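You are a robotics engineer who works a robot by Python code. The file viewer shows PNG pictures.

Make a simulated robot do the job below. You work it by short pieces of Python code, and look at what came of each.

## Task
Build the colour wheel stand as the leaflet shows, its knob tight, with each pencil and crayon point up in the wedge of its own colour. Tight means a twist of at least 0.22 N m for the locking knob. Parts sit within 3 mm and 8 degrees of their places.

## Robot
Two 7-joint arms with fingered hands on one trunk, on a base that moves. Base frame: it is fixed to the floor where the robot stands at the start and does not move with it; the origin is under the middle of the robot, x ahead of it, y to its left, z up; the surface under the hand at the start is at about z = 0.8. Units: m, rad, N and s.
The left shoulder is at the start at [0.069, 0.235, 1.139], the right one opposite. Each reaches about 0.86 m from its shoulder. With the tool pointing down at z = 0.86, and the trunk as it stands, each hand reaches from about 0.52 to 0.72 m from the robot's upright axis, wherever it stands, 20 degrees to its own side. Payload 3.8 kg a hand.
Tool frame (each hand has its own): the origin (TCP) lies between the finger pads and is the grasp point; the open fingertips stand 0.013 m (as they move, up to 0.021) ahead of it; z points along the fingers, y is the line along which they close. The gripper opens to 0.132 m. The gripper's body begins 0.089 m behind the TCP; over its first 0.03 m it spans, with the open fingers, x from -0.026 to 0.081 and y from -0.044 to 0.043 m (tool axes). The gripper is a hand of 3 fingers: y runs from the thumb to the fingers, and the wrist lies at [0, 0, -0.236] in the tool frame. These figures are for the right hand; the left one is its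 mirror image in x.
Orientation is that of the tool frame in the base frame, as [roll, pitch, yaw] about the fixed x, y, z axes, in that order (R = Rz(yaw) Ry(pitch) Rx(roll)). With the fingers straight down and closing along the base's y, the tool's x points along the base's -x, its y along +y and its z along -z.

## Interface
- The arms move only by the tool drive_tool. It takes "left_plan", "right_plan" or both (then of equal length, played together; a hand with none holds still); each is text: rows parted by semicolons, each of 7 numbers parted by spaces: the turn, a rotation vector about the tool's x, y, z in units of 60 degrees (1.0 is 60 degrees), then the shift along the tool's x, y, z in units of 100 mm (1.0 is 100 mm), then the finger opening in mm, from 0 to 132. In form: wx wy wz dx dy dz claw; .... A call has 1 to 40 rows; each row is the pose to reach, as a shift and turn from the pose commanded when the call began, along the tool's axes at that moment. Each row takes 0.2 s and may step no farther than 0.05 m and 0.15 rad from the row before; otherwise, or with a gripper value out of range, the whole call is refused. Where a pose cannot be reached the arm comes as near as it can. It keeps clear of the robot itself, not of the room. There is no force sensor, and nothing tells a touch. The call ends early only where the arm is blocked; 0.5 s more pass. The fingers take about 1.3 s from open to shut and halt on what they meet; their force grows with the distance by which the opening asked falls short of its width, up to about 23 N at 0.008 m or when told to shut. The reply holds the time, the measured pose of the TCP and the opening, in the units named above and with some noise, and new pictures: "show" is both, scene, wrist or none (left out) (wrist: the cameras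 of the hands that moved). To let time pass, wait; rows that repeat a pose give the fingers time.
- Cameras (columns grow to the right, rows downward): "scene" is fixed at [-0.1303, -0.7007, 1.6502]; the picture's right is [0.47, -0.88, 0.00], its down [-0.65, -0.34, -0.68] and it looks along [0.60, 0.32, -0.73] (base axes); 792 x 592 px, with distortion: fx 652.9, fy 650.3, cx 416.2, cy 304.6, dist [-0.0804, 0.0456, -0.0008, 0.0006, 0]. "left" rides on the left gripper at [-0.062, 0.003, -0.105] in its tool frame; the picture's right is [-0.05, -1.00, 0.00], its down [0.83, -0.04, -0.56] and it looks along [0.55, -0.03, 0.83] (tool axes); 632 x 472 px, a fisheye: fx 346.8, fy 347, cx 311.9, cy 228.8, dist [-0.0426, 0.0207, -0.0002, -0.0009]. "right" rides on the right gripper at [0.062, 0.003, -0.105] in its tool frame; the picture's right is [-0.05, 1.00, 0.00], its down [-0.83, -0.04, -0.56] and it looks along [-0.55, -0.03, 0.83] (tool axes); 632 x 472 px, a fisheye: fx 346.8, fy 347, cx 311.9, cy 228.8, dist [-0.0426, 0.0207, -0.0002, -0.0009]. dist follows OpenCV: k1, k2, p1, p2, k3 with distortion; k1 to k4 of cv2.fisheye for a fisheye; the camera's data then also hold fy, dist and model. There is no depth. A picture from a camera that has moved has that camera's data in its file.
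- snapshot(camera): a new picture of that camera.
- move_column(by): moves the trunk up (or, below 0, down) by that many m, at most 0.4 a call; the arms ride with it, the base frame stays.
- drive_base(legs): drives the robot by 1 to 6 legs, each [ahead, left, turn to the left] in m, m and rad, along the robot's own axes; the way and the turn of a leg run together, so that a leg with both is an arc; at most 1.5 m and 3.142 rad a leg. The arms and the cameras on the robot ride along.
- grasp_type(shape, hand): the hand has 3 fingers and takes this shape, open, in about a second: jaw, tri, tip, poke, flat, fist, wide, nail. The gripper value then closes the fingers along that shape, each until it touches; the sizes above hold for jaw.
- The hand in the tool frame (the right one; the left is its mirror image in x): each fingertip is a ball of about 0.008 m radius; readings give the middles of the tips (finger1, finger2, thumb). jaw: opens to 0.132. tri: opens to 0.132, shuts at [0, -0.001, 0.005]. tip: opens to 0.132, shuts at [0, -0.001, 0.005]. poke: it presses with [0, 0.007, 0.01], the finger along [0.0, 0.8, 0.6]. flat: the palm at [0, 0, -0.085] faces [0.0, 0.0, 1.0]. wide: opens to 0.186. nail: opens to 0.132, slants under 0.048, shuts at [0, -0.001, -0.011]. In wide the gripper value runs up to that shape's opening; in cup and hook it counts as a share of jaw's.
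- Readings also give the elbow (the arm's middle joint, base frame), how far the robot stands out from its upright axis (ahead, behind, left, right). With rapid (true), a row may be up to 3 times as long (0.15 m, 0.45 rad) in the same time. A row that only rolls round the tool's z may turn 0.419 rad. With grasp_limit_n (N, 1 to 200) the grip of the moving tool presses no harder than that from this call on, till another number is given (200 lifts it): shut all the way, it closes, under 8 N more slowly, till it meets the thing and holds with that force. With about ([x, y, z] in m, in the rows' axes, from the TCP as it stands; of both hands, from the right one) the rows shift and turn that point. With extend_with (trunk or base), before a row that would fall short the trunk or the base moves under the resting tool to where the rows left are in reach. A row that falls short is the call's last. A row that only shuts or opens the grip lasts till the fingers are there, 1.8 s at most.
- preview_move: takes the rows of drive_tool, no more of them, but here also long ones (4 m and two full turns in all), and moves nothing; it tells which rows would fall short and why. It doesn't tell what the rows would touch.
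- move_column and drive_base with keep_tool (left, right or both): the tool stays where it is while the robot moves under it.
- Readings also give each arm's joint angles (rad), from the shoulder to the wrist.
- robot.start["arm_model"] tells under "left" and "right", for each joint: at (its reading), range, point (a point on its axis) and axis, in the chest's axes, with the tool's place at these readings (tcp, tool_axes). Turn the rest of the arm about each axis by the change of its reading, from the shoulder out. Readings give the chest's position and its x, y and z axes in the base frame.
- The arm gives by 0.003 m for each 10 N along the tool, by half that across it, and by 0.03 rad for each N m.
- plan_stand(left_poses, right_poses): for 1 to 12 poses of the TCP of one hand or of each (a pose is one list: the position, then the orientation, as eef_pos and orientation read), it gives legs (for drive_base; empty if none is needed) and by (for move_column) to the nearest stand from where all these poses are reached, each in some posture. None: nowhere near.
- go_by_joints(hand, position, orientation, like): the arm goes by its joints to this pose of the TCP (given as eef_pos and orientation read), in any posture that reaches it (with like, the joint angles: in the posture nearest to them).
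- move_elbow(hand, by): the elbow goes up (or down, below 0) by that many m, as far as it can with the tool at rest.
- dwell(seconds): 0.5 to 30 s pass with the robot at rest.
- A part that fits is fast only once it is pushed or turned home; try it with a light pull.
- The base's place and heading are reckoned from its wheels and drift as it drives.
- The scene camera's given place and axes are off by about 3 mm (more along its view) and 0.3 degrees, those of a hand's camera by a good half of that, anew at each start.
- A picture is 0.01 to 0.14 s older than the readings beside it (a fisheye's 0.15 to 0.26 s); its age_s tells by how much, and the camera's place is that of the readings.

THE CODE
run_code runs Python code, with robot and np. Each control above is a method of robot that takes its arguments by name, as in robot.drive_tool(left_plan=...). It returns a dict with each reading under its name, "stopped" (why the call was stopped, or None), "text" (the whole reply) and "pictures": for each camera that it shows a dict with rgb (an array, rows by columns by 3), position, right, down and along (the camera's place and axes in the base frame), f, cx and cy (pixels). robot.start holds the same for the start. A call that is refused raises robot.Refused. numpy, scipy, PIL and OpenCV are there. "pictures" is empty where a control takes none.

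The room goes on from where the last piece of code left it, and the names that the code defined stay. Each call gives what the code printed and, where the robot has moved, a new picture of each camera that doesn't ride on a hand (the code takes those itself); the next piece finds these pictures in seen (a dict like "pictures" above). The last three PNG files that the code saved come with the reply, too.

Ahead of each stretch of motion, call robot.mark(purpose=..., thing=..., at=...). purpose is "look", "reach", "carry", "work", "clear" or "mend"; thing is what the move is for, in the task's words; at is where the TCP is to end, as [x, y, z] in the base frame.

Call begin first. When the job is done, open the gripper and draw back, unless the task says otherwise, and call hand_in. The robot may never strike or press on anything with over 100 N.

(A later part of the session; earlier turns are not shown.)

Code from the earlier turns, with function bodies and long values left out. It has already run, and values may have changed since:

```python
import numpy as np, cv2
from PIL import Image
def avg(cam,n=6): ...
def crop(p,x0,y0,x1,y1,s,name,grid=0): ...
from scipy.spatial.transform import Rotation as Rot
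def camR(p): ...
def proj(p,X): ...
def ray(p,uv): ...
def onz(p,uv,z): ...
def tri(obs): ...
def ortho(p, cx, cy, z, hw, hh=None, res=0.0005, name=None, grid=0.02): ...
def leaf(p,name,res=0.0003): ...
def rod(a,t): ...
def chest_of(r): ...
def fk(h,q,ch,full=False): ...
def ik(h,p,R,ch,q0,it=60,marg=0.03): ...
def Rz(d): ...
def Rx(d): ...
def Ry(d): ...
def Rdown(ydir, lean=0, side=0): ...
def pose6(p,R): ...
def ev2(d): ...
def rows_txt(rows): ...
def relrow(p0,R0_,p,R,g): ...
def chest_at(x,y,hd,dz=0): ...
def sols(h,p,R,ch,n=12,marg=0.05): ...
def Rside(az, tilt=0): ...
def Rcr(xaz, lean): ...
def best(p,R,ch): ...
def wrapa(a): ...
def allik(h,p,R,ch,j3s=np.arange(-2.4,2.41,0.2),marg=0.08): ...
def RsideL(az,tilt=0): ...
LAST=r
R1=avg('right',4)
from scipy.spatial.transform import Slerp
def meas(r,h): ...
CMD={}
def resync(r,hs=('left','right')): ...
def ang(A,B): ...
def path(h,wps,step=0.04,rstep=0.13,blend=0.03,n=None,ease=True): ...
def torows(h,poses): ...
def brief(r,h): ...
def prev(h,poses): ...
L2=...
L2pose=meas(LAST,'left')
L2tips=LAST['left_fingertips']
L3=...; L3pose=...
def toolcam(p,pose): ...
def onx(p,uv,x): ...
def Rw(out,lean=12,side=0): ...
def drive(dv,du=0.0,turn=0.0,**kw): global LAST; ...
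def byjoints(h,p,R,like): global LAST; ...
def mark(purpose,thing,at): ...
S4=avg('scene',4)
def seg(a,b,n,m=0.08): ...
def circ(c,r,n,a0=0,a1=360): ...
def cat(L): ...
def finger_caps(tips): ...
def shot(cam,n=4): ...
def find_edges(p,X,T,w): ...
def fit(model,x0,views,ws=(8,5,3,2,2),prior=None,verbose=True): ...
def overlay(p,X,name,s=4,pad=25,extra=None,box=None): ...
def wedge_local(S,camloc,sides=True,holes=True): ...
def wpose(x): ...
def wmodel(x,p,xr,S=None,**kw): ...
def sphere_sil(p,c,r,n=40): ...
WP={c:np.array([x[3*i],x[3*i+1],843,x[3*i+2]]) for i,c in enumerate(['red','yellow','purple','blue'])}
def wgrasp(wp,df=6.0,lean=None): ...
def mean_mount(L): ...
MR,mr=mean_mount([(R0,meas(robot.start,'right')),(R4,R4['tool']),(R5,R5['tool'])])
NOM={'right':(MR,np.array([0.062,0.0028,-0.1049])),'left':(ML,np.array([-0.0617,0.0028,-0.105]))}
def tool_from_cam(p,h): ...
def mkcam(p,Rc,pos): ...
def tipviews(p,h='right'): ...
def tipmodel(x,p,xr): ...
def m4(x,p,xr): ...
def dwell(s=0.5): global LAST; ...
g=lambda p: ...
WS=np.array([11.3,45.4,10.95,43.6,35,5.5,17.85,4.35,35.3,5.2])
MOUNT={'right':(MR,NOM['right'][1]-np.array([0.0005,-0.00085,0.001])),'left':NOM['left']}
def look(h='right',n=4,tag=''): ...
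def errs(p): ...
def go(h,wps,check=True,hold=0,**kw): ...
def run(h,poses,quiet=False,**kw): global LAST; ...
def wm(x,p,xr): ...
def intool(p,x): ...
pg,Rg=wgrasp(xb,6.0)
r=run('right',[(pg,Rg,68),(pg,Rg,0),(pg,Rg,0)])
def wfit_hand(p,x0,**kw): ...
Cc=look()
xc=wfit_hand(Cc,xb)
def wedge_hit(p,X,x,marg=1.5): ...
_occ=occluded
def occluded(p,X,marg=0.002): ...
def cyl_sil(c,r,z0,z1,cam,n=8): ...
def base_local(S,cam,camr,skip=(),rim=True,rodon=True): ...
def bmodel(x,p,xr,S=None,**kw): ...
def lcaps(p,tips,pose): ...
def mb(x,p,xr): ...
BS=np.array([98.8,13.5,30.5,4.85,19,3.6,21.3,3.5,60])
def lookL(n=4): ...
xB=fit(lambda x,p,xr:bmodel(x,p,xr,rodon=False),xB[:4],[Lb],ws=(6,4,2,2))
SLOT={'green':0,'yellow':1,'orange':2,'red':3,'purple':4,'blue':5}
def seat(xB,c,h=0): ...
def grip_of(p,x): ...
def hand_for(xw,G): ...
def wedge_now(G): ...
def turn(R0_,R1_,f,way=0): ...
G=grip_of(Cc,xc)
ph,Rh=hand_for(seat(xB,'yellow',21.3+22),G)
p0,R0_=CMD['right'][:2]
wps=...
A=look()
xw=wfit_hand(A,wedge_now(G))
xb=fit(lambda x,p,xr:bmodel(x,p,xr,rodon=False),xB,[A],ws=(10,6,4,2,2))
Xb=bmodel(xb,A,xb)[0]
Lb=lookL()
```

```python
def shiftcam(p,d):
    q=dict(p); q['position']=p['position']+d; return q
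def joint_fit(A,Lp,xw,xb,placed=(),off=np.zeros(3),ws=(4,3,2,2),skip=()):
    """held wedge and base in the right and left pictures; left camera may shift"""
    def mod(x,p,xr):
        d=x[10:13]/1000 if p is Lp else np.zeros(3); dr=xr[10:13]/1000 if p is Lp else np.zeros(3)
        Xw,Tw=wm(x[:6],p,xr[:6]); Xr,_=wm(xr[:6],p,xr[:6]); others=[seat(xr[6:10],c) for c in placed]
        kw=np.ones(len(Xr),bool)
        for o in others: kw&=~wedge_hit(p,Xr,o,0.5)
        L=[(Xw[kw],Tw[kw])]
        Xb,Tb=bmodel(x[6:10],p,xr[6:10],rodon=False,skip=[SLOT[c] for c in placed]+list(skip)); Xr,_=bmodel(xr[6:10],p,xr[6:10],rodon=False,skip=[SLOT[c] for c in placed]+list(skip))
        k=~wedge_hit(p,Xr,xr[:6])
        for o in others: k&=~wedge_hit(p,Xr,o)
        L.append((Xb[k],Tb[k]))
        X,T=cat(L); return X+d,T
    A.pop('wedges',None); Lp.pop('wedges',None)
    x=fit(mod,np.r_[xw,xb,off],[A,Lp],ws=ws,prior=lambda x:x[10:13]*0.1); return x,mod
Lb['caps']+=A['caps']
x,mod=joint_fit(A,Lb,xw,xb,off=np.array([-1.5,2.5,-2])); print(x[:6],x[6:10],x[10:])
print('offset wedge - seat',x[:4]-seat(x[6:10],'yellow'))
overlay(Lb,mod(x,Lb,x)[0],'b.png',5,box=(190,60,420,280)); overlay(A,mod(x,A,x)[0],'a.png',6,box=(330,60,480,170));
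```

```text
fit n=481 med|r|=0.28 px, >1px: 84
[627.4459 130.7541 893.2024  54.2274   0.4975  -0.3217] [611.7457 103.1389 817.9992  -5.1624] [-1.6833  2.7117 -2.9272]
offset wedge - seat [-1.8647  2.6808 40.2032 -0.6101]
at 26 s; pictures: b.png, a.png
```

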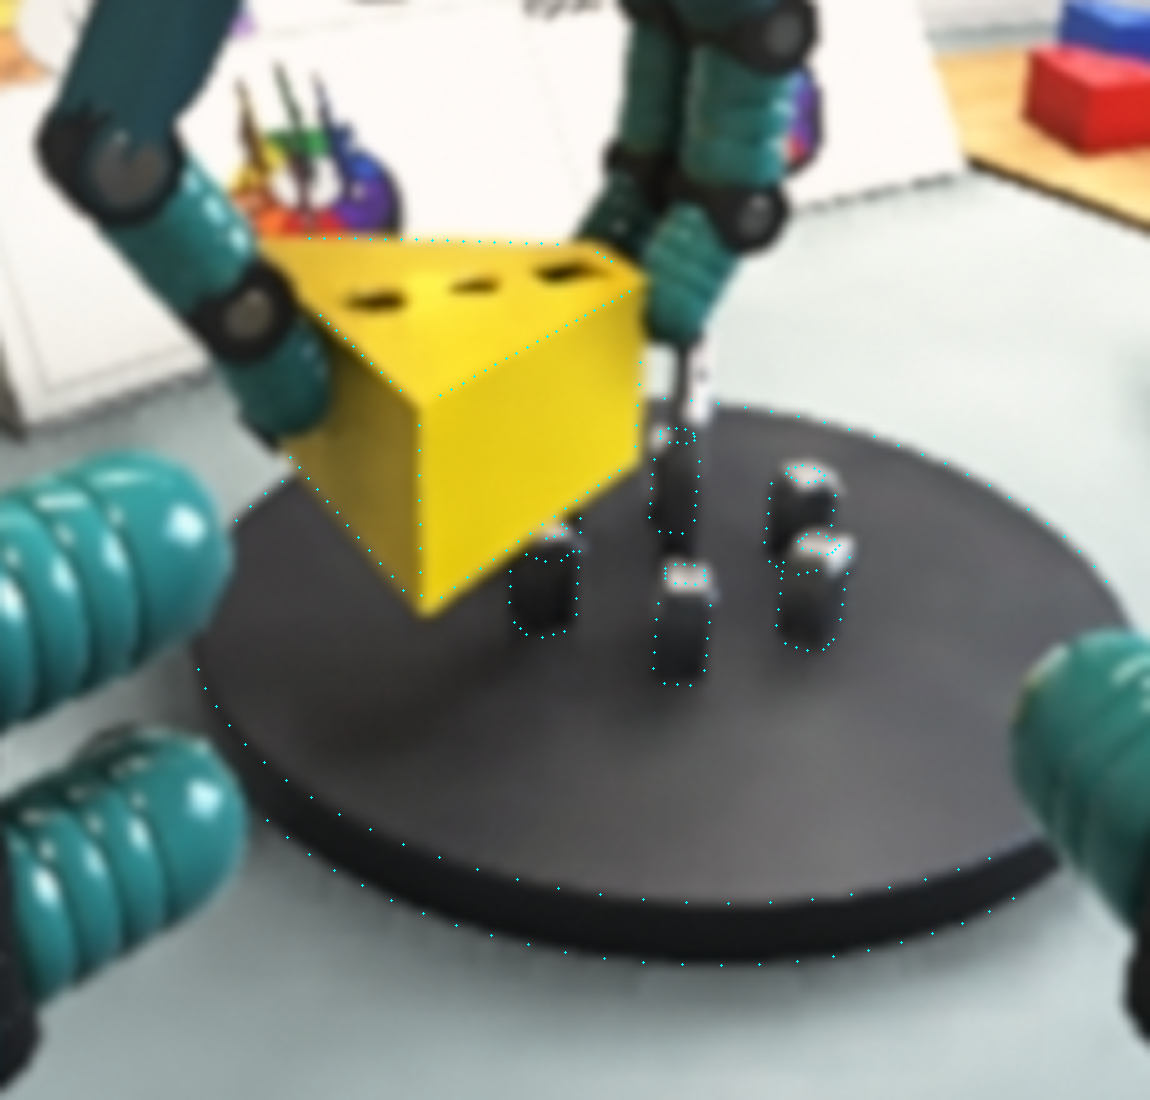

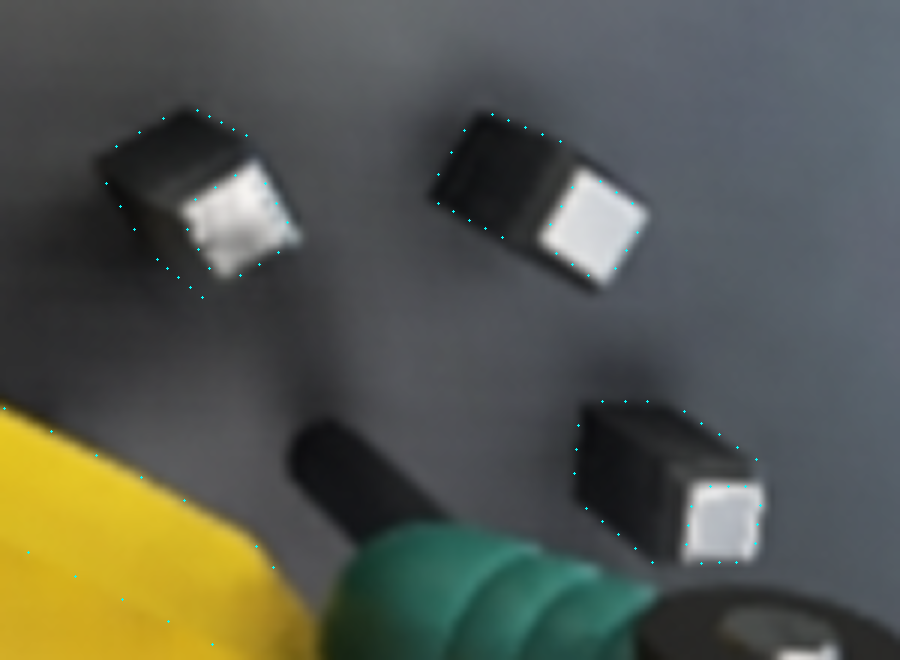

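```python
xw,xb,offL=x[:6],x[6:10],x[10:13]; G=grip_of(A,xw)
ph,Rh=hand_for(seat(xb,'yellow',25),G)
go('right',[(ph+[0,0,0.005],Rh),(ph,Rh)],step=0.008,hold=1)
def check_wedge(c,placed=(),show=True):
    global xw,xb,offL,A,Lb
    A=look(); Lb=lookL(); Lb['caps']+=A['caps']; print(errs(A))
    x,mod=joint_fit(A,Lb,wedge_now(G),xb,placed=placed,off=offL,ws=(6,4,3,2,2)); xw,xb,offL=x[:6],x[6:10],x[10:13]
    print('wedge',xw,'base',xb,'offL',offL); print('wedge - seat',(xw[:4]-seat(xb,c)+[0,0,0,180])%[1e9,1e9,1e9,360]*[0,0,0,1]-[0,0,0,180]+np.r_[(xw[:3]-seat(xb,c)[:3]),0])
    if show:
        a=overlay(A,mod(x,A,x)[0],None,2,box=(160,0,560,330)); b=overlay(Lb,mod(x,Lb,x)[0],None,3,box=(190,60,420,280))
        Image.fromarray(np.hstack([a,b])).save('a.png')
check_wedge('yellow')
```

```text
right t=27.5 pos [0.6397 0.1439 0.8713] err mm [-0.5  1.4  0.3] rot err deg [ 0.14 -0.17  0.02] w 0.0524 q [ 1.85  0.39 -1.28  1.   -1.6   1.66  0.15] elbow [ 0.5  -0.09  1.12] chest z 1.1267
read-cmd [-0.5  1.4  0.3] given-cmd [-2.8  1.   0.8] rot [ 0.04 -0.15 -0.01]
  fit n=445 med|r|=0.23 px, >1px: 59
wedge [629.2321 128.088  878.1068  54.8476  -0.1281  -0.2293] base [611.928  101.9536 815.1089  -5.5172] offL [-1.9319  3.864  -0.2671]
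wedge - seat [-0.4148  1.3093 27.998   0.3648]
at 28 s; pictures: scene, a.png
```

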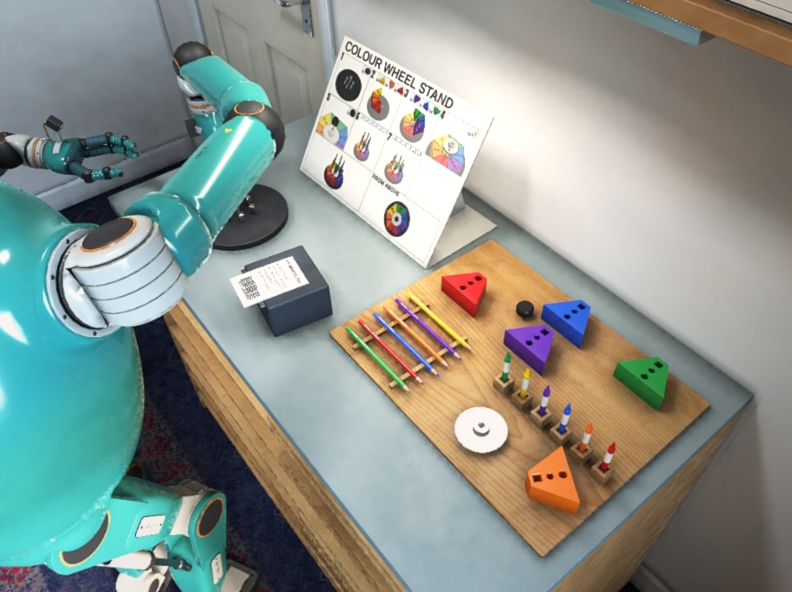

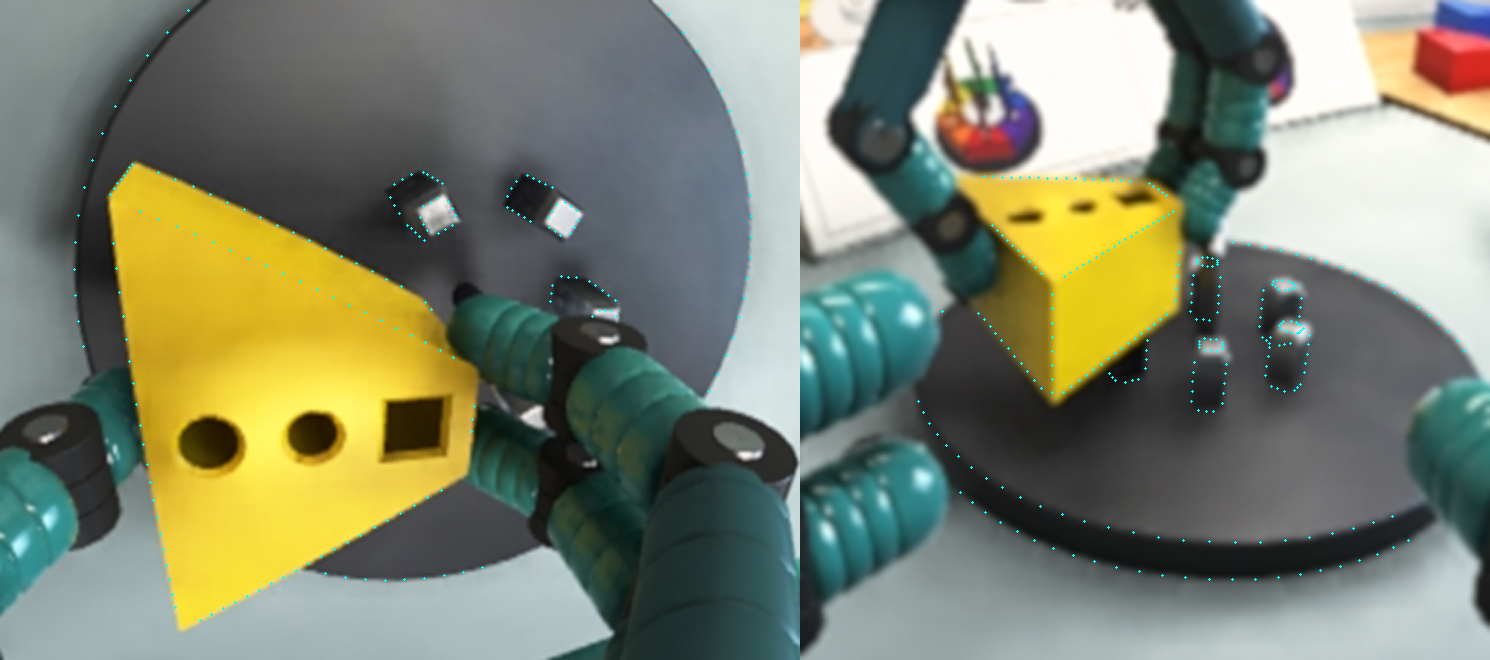

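```python
G=grip_of(A,xw)
p1,Rh=hand_for(seat(xb,'yellow',24),G); p2,_=hand_for(seat(xb,'yellow',13),G)
go('right',[(p1,Rh),(p2,Rh)],step=0.004,hold=1,blend=0)
check_wedge('yellow'); print('slip',(grip_of(A,xw)[0]-G[0])*1000)
```

```text
right t=29.0 pos [0.6401 0.1438 0.8581] err mm [-0.5  2.7  2.1] rot err deg [-0.22  0.   -0.41] w 0.0524 q [ 1.83  0.38 -1.29  0.98 -1.61  1.64  0.15] elbow [ 0.5  -0.09  1.11] chest z 1.1267
read-cmd [-0.5  2.7  2.1] given-cmd [-3.2  2.5  2.4] rot [-0.19 -0.03 -0.47]
  fit n=434 med|r|=0.30 px, >1px: 64
wedge [629.6924 126.9991 863.2056  54.8023   0.267   -2.1442] base [612.7118 100.5092 813.534   -4.791 ] offL [-2.6293  5.4166  1.4161]
wedge - seat [-0.4222  1.4422 14.6716 -0.4067]
slip [-0.086  -0.1944 -0.1216]
at 29 s; pictures: scene, a.png
```

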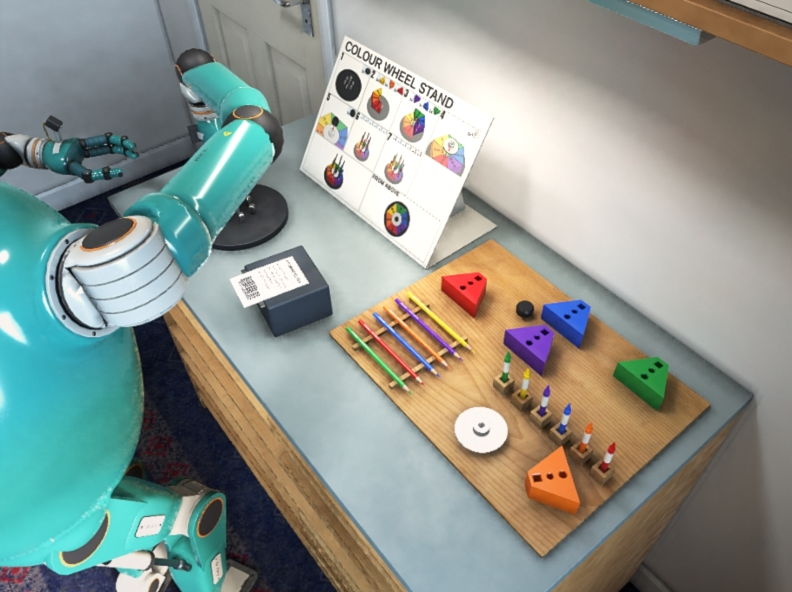

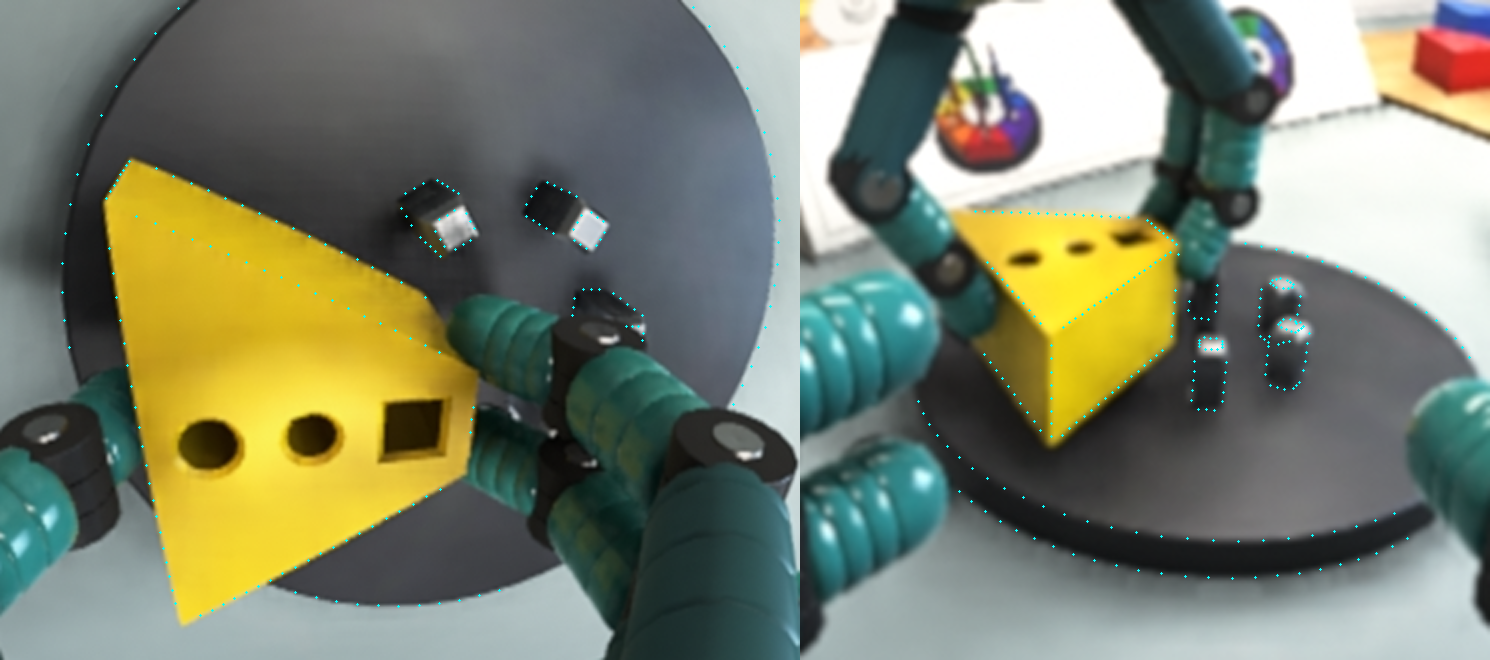

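```python
p0,R0_,_=CMD['right']
r=run('right',[(p0+[0,0,-0.001],R0_,61),(p0+[0,0,-0.001],R0_,61),(p0+[0,0,-0.001],R0_,61)]); print(r['right_fingertips'])
A=look(); Lb=lookL()
Image.fromarray(np.hstack([cv2.resize(A['rgb'][0:330,160:560],None,fx=2,fy=2,interpolation=2),cv2.resize(Lb['rgb'][60:280,190:420],None,fx=3,fy=3,interpolation=2)])).save('a.png')
```

```text
right t=30.1 pos [0.6402 0.143  0.8557] err mm [-0.4  1.9  0.7] rot err deg [ 0.05  0.1  -0.18] w 0.0591 q [ 1.83  0.38 -1.29  0.98 -1.61  1.64  0.15] elbow [ 0.5  -0.09  1.11] chest z 1.1267
[[0.0117, 0.0376, 0.0053], [-0.0121, 0.0358, 0.0056], [0.0001, -0.0391, 0.0042]]
at 30 s; pictures: scene, a.png
```

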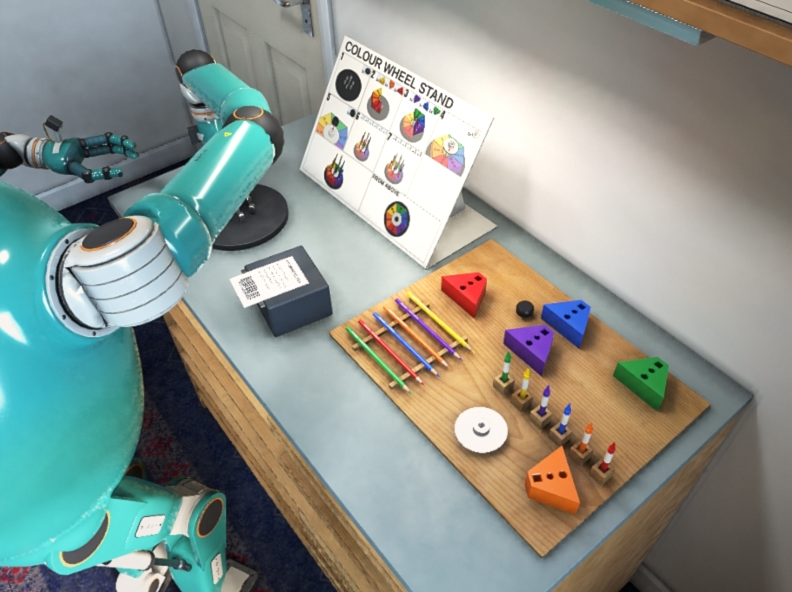

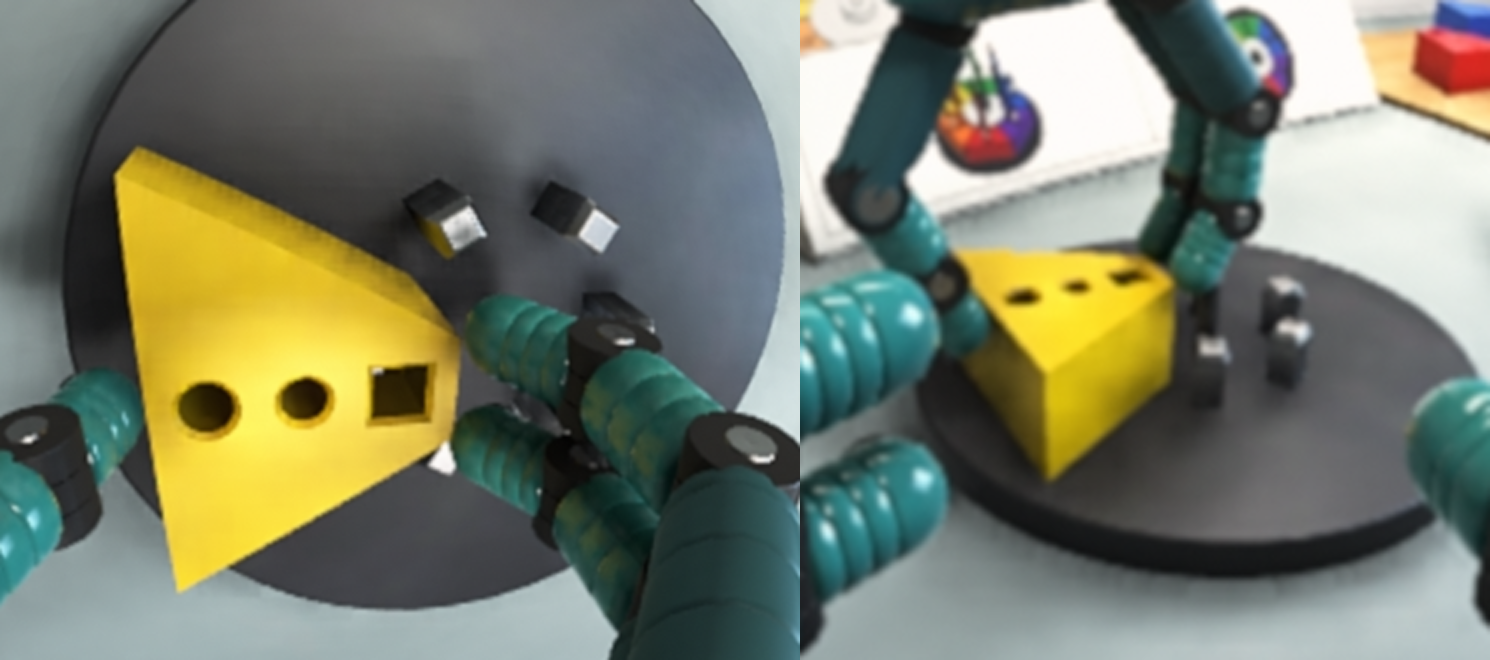

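```python
def check_seated(c,placed=(),h=0):
    global xw,xb,offL
    Lb['caps']=Lb['caps'][:9]+A['caps']
    x,mod=joint_fit(A,Lb,np.r_[seat(xb,c,h),0,0],xb,placed=placed,off=offL,ws=(8,6,4,3,2,2)); xw,xb,offL=x[:6],x[6:10],x[10:13]
    print('wedge',xw,'base',xb,'offL',offL); d=xw[:4]-seat(xb,c); d[3]=(d[3]+180)%360-180; print('wedge - seat',d)
    a=overlay(A,mod(x,A,x)[0],None,2,box=(160,0,560,330)); b=overlay(Lb,mod(x,Lb,x)[0],None,3,box=(190,60,420,280))
    Image.fromarray(np.hstack([a,b])).save('a.png')
print(errs(A)); check_seated('yellow')
```

```text
read-cmd [-0.4  1.9  0.7] given-cmd [-2.1  3.4  0.4] rot [ 0.06 -0.09 -0.41]
  fit n=459 med|r|=0.31 px, >1px: 71
wedge [631.2166 125.967  852.4328  54.4865   0.4517   0.152 ] base [612.9148  99.706  815.1913  -5.2262] offL [-2.7967  5.0469 -1.3152]
wedge - seat [ 0.7093  1.3461  2.2415 -0.2873]
at 30 s; pictures: a.png
```

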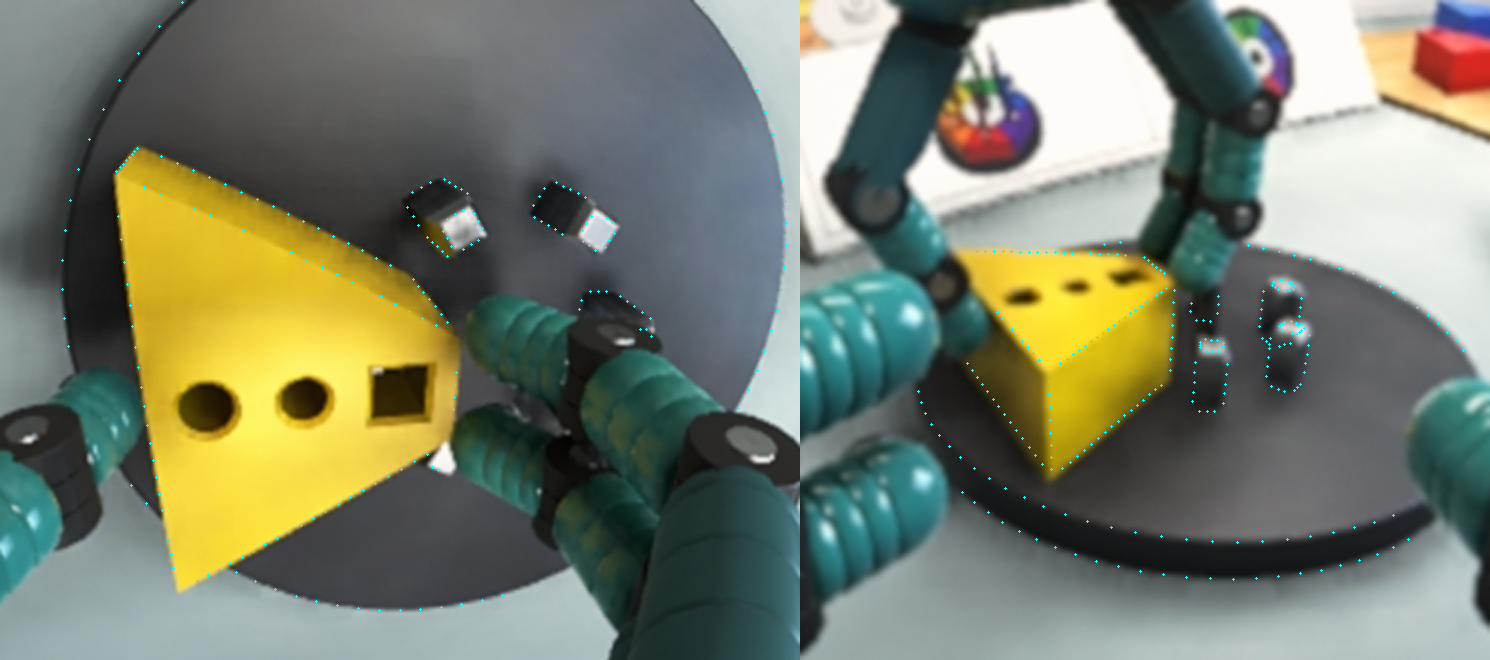

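```python
xw0=xw.copy(); xb0=xb.copy()
def press_pose(xw,dz):
    t,Rwd=wpose(xw[:4]); return t+Rwd@np.array([0.012,0,0.0127+dz]),Rwd@Rw(0,0)
p0,R0_,_=CMD['right']; pu,Rp=press_pose(xw,0.008); pd,_=press_pose(xw,-0.005)
mark('work','yellow wedge',pd)
poses=path('right',[(p0+[0,0,0.018],turn(R0_,Rp,0.6),61),(pu+[0,0,0.001],Rp,30),(pu,Rp,12)],step=0.012,blend=0.004)
poses+=[(pu+(pd-pu)*f,Rp,12) for f in (0.3,0.6,0.85,1,1,1)]
prev('right',poses); r=run('right',poses); print(r['right_fingertips'])
A=look(); Lb=lookL(); print(errs(A)); check_seated('yellow'); print(intool(A,xw)[0])
```

```text
11 rows: every row is in reach
right t=33.2 pos [0.6387 0.1366 0.8672] err mm [0.5 0.9 7.1] rot err deg [ 0.09 -0.13  0.05] w 0.0131 q [ 1.79  0.52 -1.26  1.22 -1.65  1.55  0.27] elbow [ 0.51 -0.13  1.11] chest z 1.1269
[[0.0113, 0.0137, 0.005], [-0.0117, 0.0142, 0.006], [0.0001, -0.0151, 0.0043]]
read-cmd [0.5 0.9 7.1] given-cmd [-1.5 -0.8  4.7] rot [ 0.1  -0.22  0.11]
  fit n=445 med|r|=0.26 px, >1px: 61
wedge [629.7921 127.8853 845.794   54.115    0.0196  -0.1956] base [611.0442 101.5588 809.8554  -5.2681] offL [-1.1937  4.0025  4.6851]
wedge - seat [ 1.137   1.4244  0.9386 -0.6168]
[-2.2739 11.266  14.3388]
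at 33 s; pictures: scene, a.png
```

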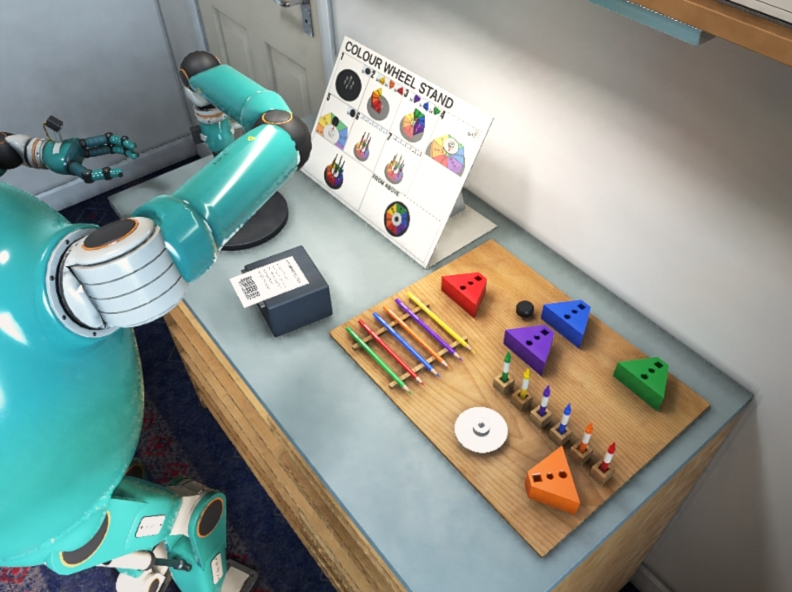

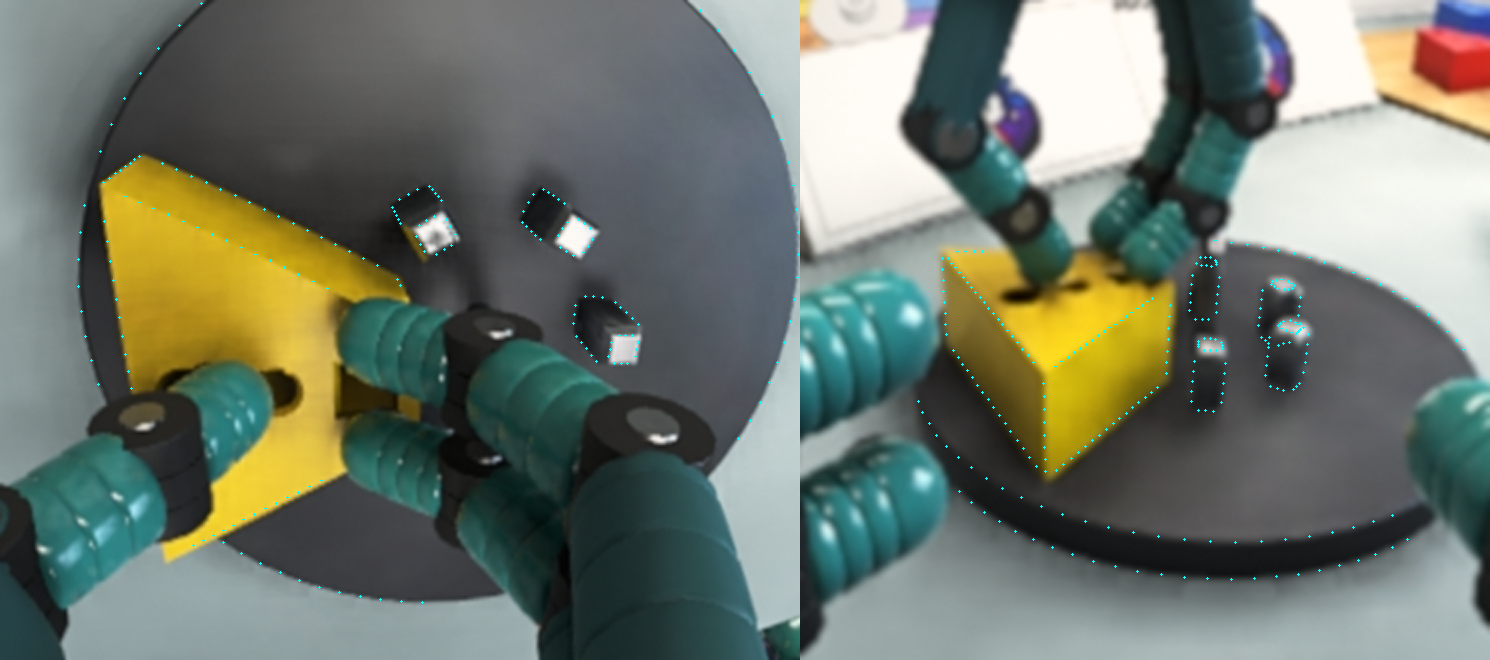

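```python
MOUNT['right']=(MR,NOM['right'][1]-np.array([-0.0002,-0.0008,0.0027]))
SEATR=31.6
def seat(xB,c,h=0):
    a=xB[3]+60*SLOT[c]; return np.r_[xB[:2]+SEATR*ev2(a),xB[2]+36+h,a]
XB=np.array([609.5,102.0,815.5,-5.2])
xo=fit(wm,[321.2,-644.9,845,-54.6],[S4,R1],ws=(4,3,2)); print(xo)
xg=fit(wm,[593,-744,845,157],[S4],ws=(4,3,2),prior=lambda x:[(x[2]-845)*5]); print(xg)
xy_=fit(wm,[636,-413,845,157],[S4],ws=(4,3,2),prior=lambda x:[(x[2]-845)*5]); print('red by scene',xy_)
CT={'green':(508,351),'yellow':(527.5,367.5),'purple':(548,384.5),'blue':(569,402.5),'orange':(591,422),'red':(613.5,442)}
CR={c:onz(S4,uv,0.897) for c,uv in CT.items()}; print(CR)
WP['orange']=xo; WP['green']=xg
pg,Rg=wgrasp(xo,5.5,4)
th=pg+Rg@np.array([0,-0.057,-0.052]); print('thumb pip',th,[round(np.linalg.norm(CR[c][:2]-th[:2])*1000) for c in ('red','orange','blue')])
p0,R0_,_=CMD['right']
mark('reach','orange wedge',pg)
wps=[(p0+[0,0,0.06],R0_,20),([0.54,-0.1,0.955],turn(R0_,Rg,0.35),50),([0.38,-0.52,0.96],turn(R0_,Rg,0.92),80),(pg+[0,0,0.10],Rg,80),(pg+[0,0,0.055],Rg,78)]
go('right',wps,step=0.045,hold=1)
A=look(); print(errs(A)); xa=fit(wm,xo,[A],ws=(12,8,5,3,2)); print(xa)
overlay(A,wm(xa,A,xa)[0],'a.png',2,box=(0,0,632,472),extra=np.array(list(CR.values())));
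```

```text
fit n=226 med|r|=0.28 px, >1px: 41
[ 322.625  -645.7816  842.9563  -54.1639]
  fit n=99 med|r|=0.28 px, >1px: 1
[ 592.5493 -744.083   845.0153  157.547 ]
  fit n=122 med|r|=0.27 px, >1px: 13
red by scene [ 634.2495 -414.9474  845.0102  157.542 ]
{'green': array([ 0.4666, -0.5367,  0.897 ]), 'yellow': array([ 0.4513, -0.5736,  0.897 ]), 'purple': array([ 0.4366, -0.6106,  0.897 ]), 'blue': array([ 0.4211, -0.6473,  0.897 ]), 'orange': array([ 0.4046, -0.6846,  0.897 ]), 'red': array([ 0.3883, -0.7211,  0.897 ])}
thumb pip [ 0.3682 -0.7088  0.8871] [24, 44, 81]
right t=38.2 pos [ 0.333  -0.6601  0.8931] err mm [ 0.2 -0.3 -1.1] rot err deg [ 0.23 -0.05  0.18] w 0.0788 q [ 1.5   2.26 -1.99  1.27 -0.86  1.18  0.16] elbow [ 0.16 -0.47  1.25] chest z 1.1282
read-cmd [ 0.2 -0.3 -1.1] given-cmd [-1.1  2.1 -0.4] rot [ 0.19 -0.03  0.23]
  fit n=100 med|r|=0.10 px, >1px: 1
[ 323.1604 -646.8407  846.3818  -54.8799]
at 38 s; pictures: scene, a.png
```

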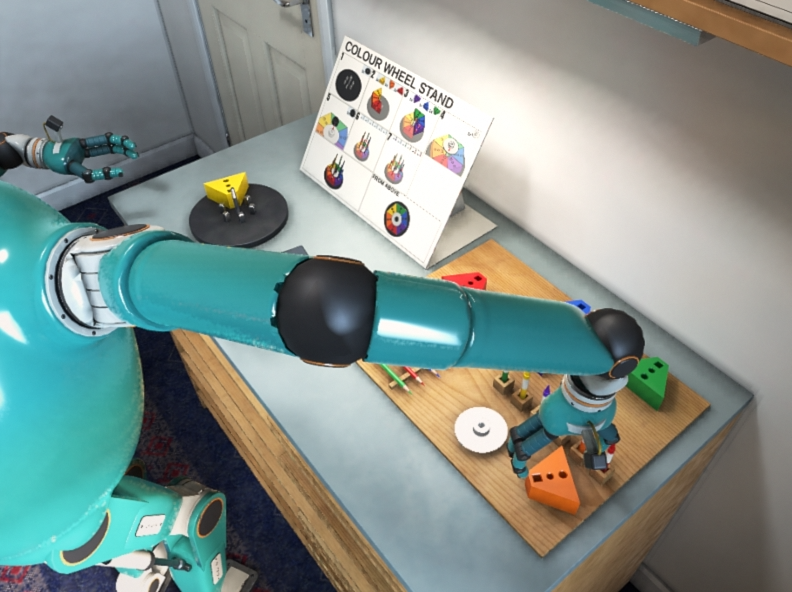

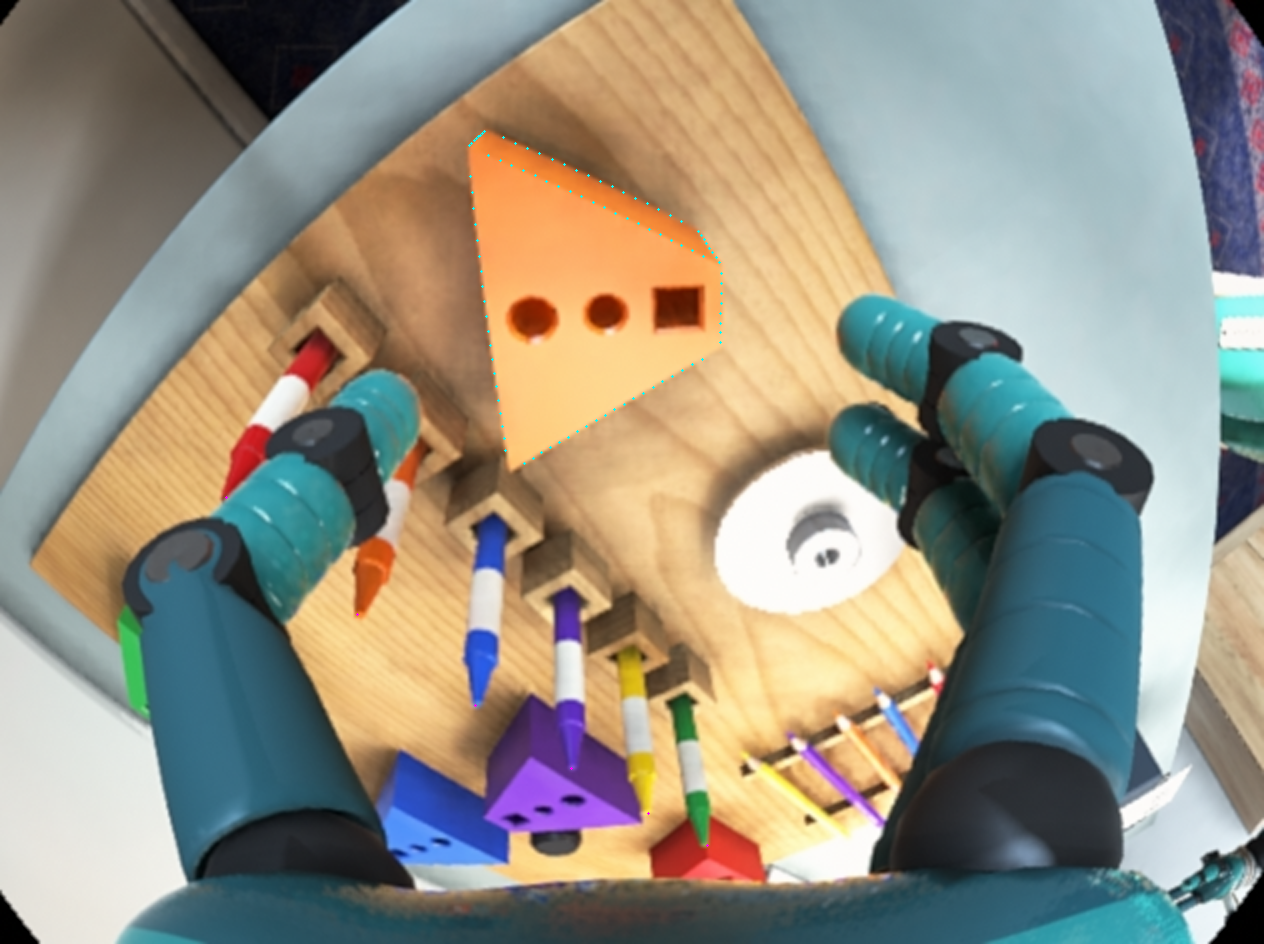

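```python
def grab_wedge(xa,lean,df=5.5,side=0,op=72):
    global A,G,xc
    def gp(x):
        p,R=wgrasp(x,df,lean)
        if side: 
            c=p+R@np.array([0,0,0.0045]); R=R@Ry(side); p=c-R@np.array([0,0,0.0045])-[0,0,0.012*abs(np.sin(np.radians(side)))]
        return p,R
    pg,Rg=gp(xa)
    go('right',[(pg+[0,0,0.02],Rg,op+2),(pg,Rg,op)],step=0.016,hold=1,blend=0.005)
    B=look(); xb_=fit(wm,xa,[B],ws=(8,5,3,2)); print(errs(B),'shift',xb_-xa)
    if np.abs(xb_-xa)[:3].max()>6: overlay(B,wm(xb_,B,xb_)[0],'a.png',2,box=(0,0,632,472)); raise Exception('large shift')
    pg,Rg=gp(xb_)
    r=run('right',[(pg,Rg,op-6),(pg,Rg,0)]); print(r['right_fingertips'])
    A=look(); xc=wfit_hand(A,xb_); print('held',xc,intool(A,xc)[0]); G=grip_of(A,xc)
    overlay(A,wm(xc,A,xc)[0],'a.png',2,box=(60,20,560,380))
grab_wedge(xa,4)
```

```text
right t=39.7 pos [ 0.3333 -0.6611  0.8421] err mm [ 0.2 -0.1 -0.5] rot err deg [-0.18 -0.27  0.04] w 0.072 q [ 1.52  2.17 -2.17  1.25 -0.74  1.02  0.11] elbow [ 0.18 -0.47  1.23] chest z 1.1282
  fit n=97 med|r|=0.19 px, >1px: 2
read-cmd [ 0.2 -0.1 -0.5] given-cmd [-1.6  0.7  0. ] rot [-0.13 -0.32 -0.05] shift [-1.1274  1.5137  0.7371  0.1333]
right t=41.2 pos [ 0.3319 -0.6598  0.8443] err mm [-0.1 -0.3  0.9] rot err deg [-0.24 -0.17 -0.1 ] w 0.0522 q [ 1.52  2.18 -2.16  1.26 -0.75  1.02  0.12] elbow [ 0.18 -0.47  1.24] chest z 1.1282
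[[0.0124, 0.034, 0.0046], [-0.0118, 0.0347, 0.0046], [0.0008, -0.034, 0.0042]]
  fit n=84 med|r|=0.12 px, >1px: 2
held [ 321.7943 -644.3802  847.4529  -55.2975    0.1263   -0.2114] [-0.3516 18.4523 -2.7956]
at 41 s; pictures: scene, a.png
```

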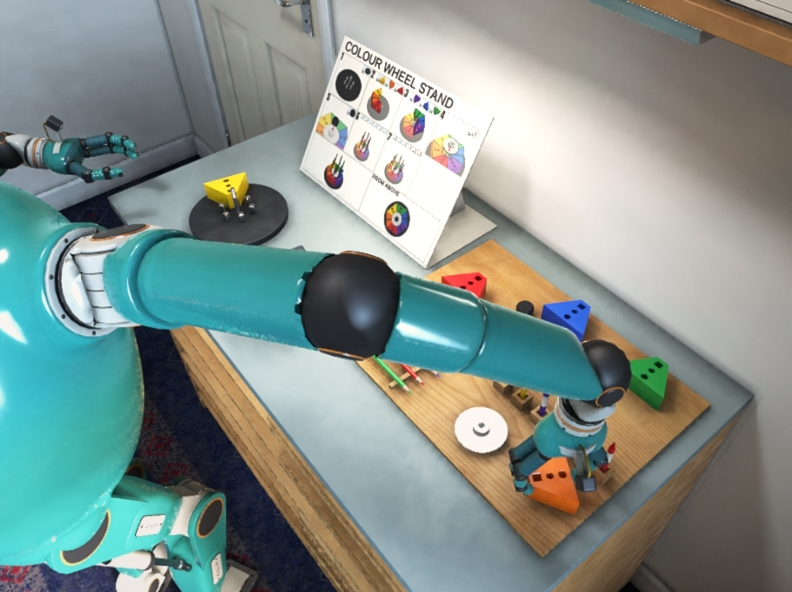

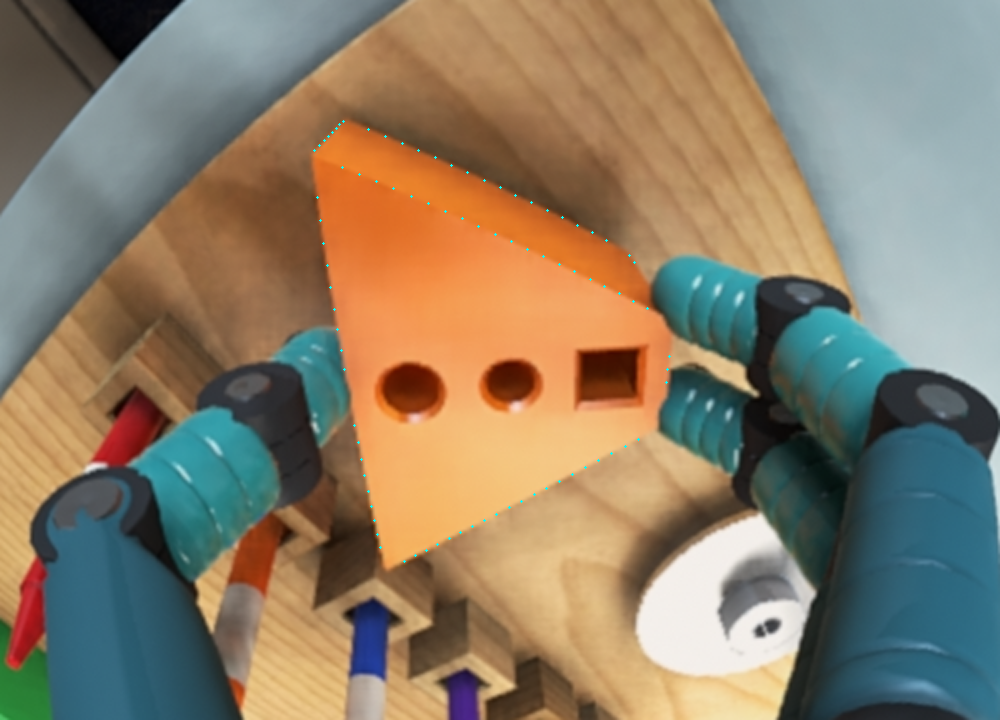

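```python
def carry_wedge(c,mids,way=0,lift=0.06,placed=(),h=42,rad=1.0):
    global xb,offL
    s=seat(XB,c,h); s[:2]+=rad*ev2(s[3]); ph,Rh=hand_for(s,G); p0,R0_=CMD['right'][:2]
    wps=[(p0+[0,0,lift],R0_)]+[(m,turn(R0_,Rh,f,way)) for m,f in mids]+[(ph+[0,0,0.03],Rh),(ph,Rh)]
    mark('carry',c+' wedge',hand_for(seat(XB,c,14),G)[0])
    go('right',wps,step=0.044,hold=1)
    xb=XB.copy(); offL=np.array([0.7,3.5,-0.5])
    check_wedge(c,placed)
def check_wedge(c,placed=(),show=True):
    global xw,xb,offL,A,Lb,XB
    A=look(); Lb=lookL(); Lb['caps']+=A['caps']; print(errs(A))
    e=(A['given'][0]-A['tool'][0])*1000; x0=XB.copy(); x0[:3]-=e
    x,mod=joint_fit(A,Lb,wedge_now(G),x0,placed=placed,off=LOFF+e,ws=(7,5,3,2,2)); xw,xb,offL=x[:6],x[6:10],x[10:13]
    d=xw[:4]-seat(xb,c); d[3]=(d[3]+180)%360-180
    print('wedge',xw,'base(true)',xb+np.r_[e,0],'offL',offL-e); print('wedge - seat',d,'slip',(grip_of(A,xw)[0]-G[0])*1000)
    if show:
        a=overlay(A,mod(x,A,x)[0],None,2,box=(160,0,560,330)); b=overlay(Lb,mod(x,Lb,x)[0],None,3,box=LBOX)
        Image.fromarray(np.hstack([a,b])).save('a.png')
LBOX=(190,60,420,280); LOFF=np.array([0.5,2.5,-1.5]); XB=np.array([609.3,102.5,817.0,-5.2])
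carry_wedge('orange',[([0.34,-0.60,0.955],0.08),([0.47,-0.2,0.965],0.55),([0.565,0.08,0.955],0.95)],way=1,lift=0.07,placed=['yellow'])
```

```text
right t=47.4 pos [0.5881 0.1485 0.8907] err mm [-0.  -0.2 -0.3] rot err deg [-0.01 -0.11 -0.08] w 0.0472 q [ 1.85  0.51 -1.26  1.41 -1.64  1.64 -0.59] elbow [ 0.51 -0.13  1.13] chest z 1.1253
read-cmd [-0.  -0.2 -0.3] given-cmd [-1.1  0.7 -0.4] rot [-0.02 -0.11 -0.01]
  fit n=271 med|r|=0.32 px, >1px: 32
wedge [590.3585 132.3266 895.1376 112.4649   0.2477  -3.4045] base(true) [611.3289 104.2854 816.5683  -5.1548] offL [-1.4005  1.0419 -2.224 ]
wedge - seat [-8.7702  0.0571 42.1896 -2.3803] slip [-4.6608 -2.4521 -0.2867]
at 47 s; pictures: scene, a.png
```

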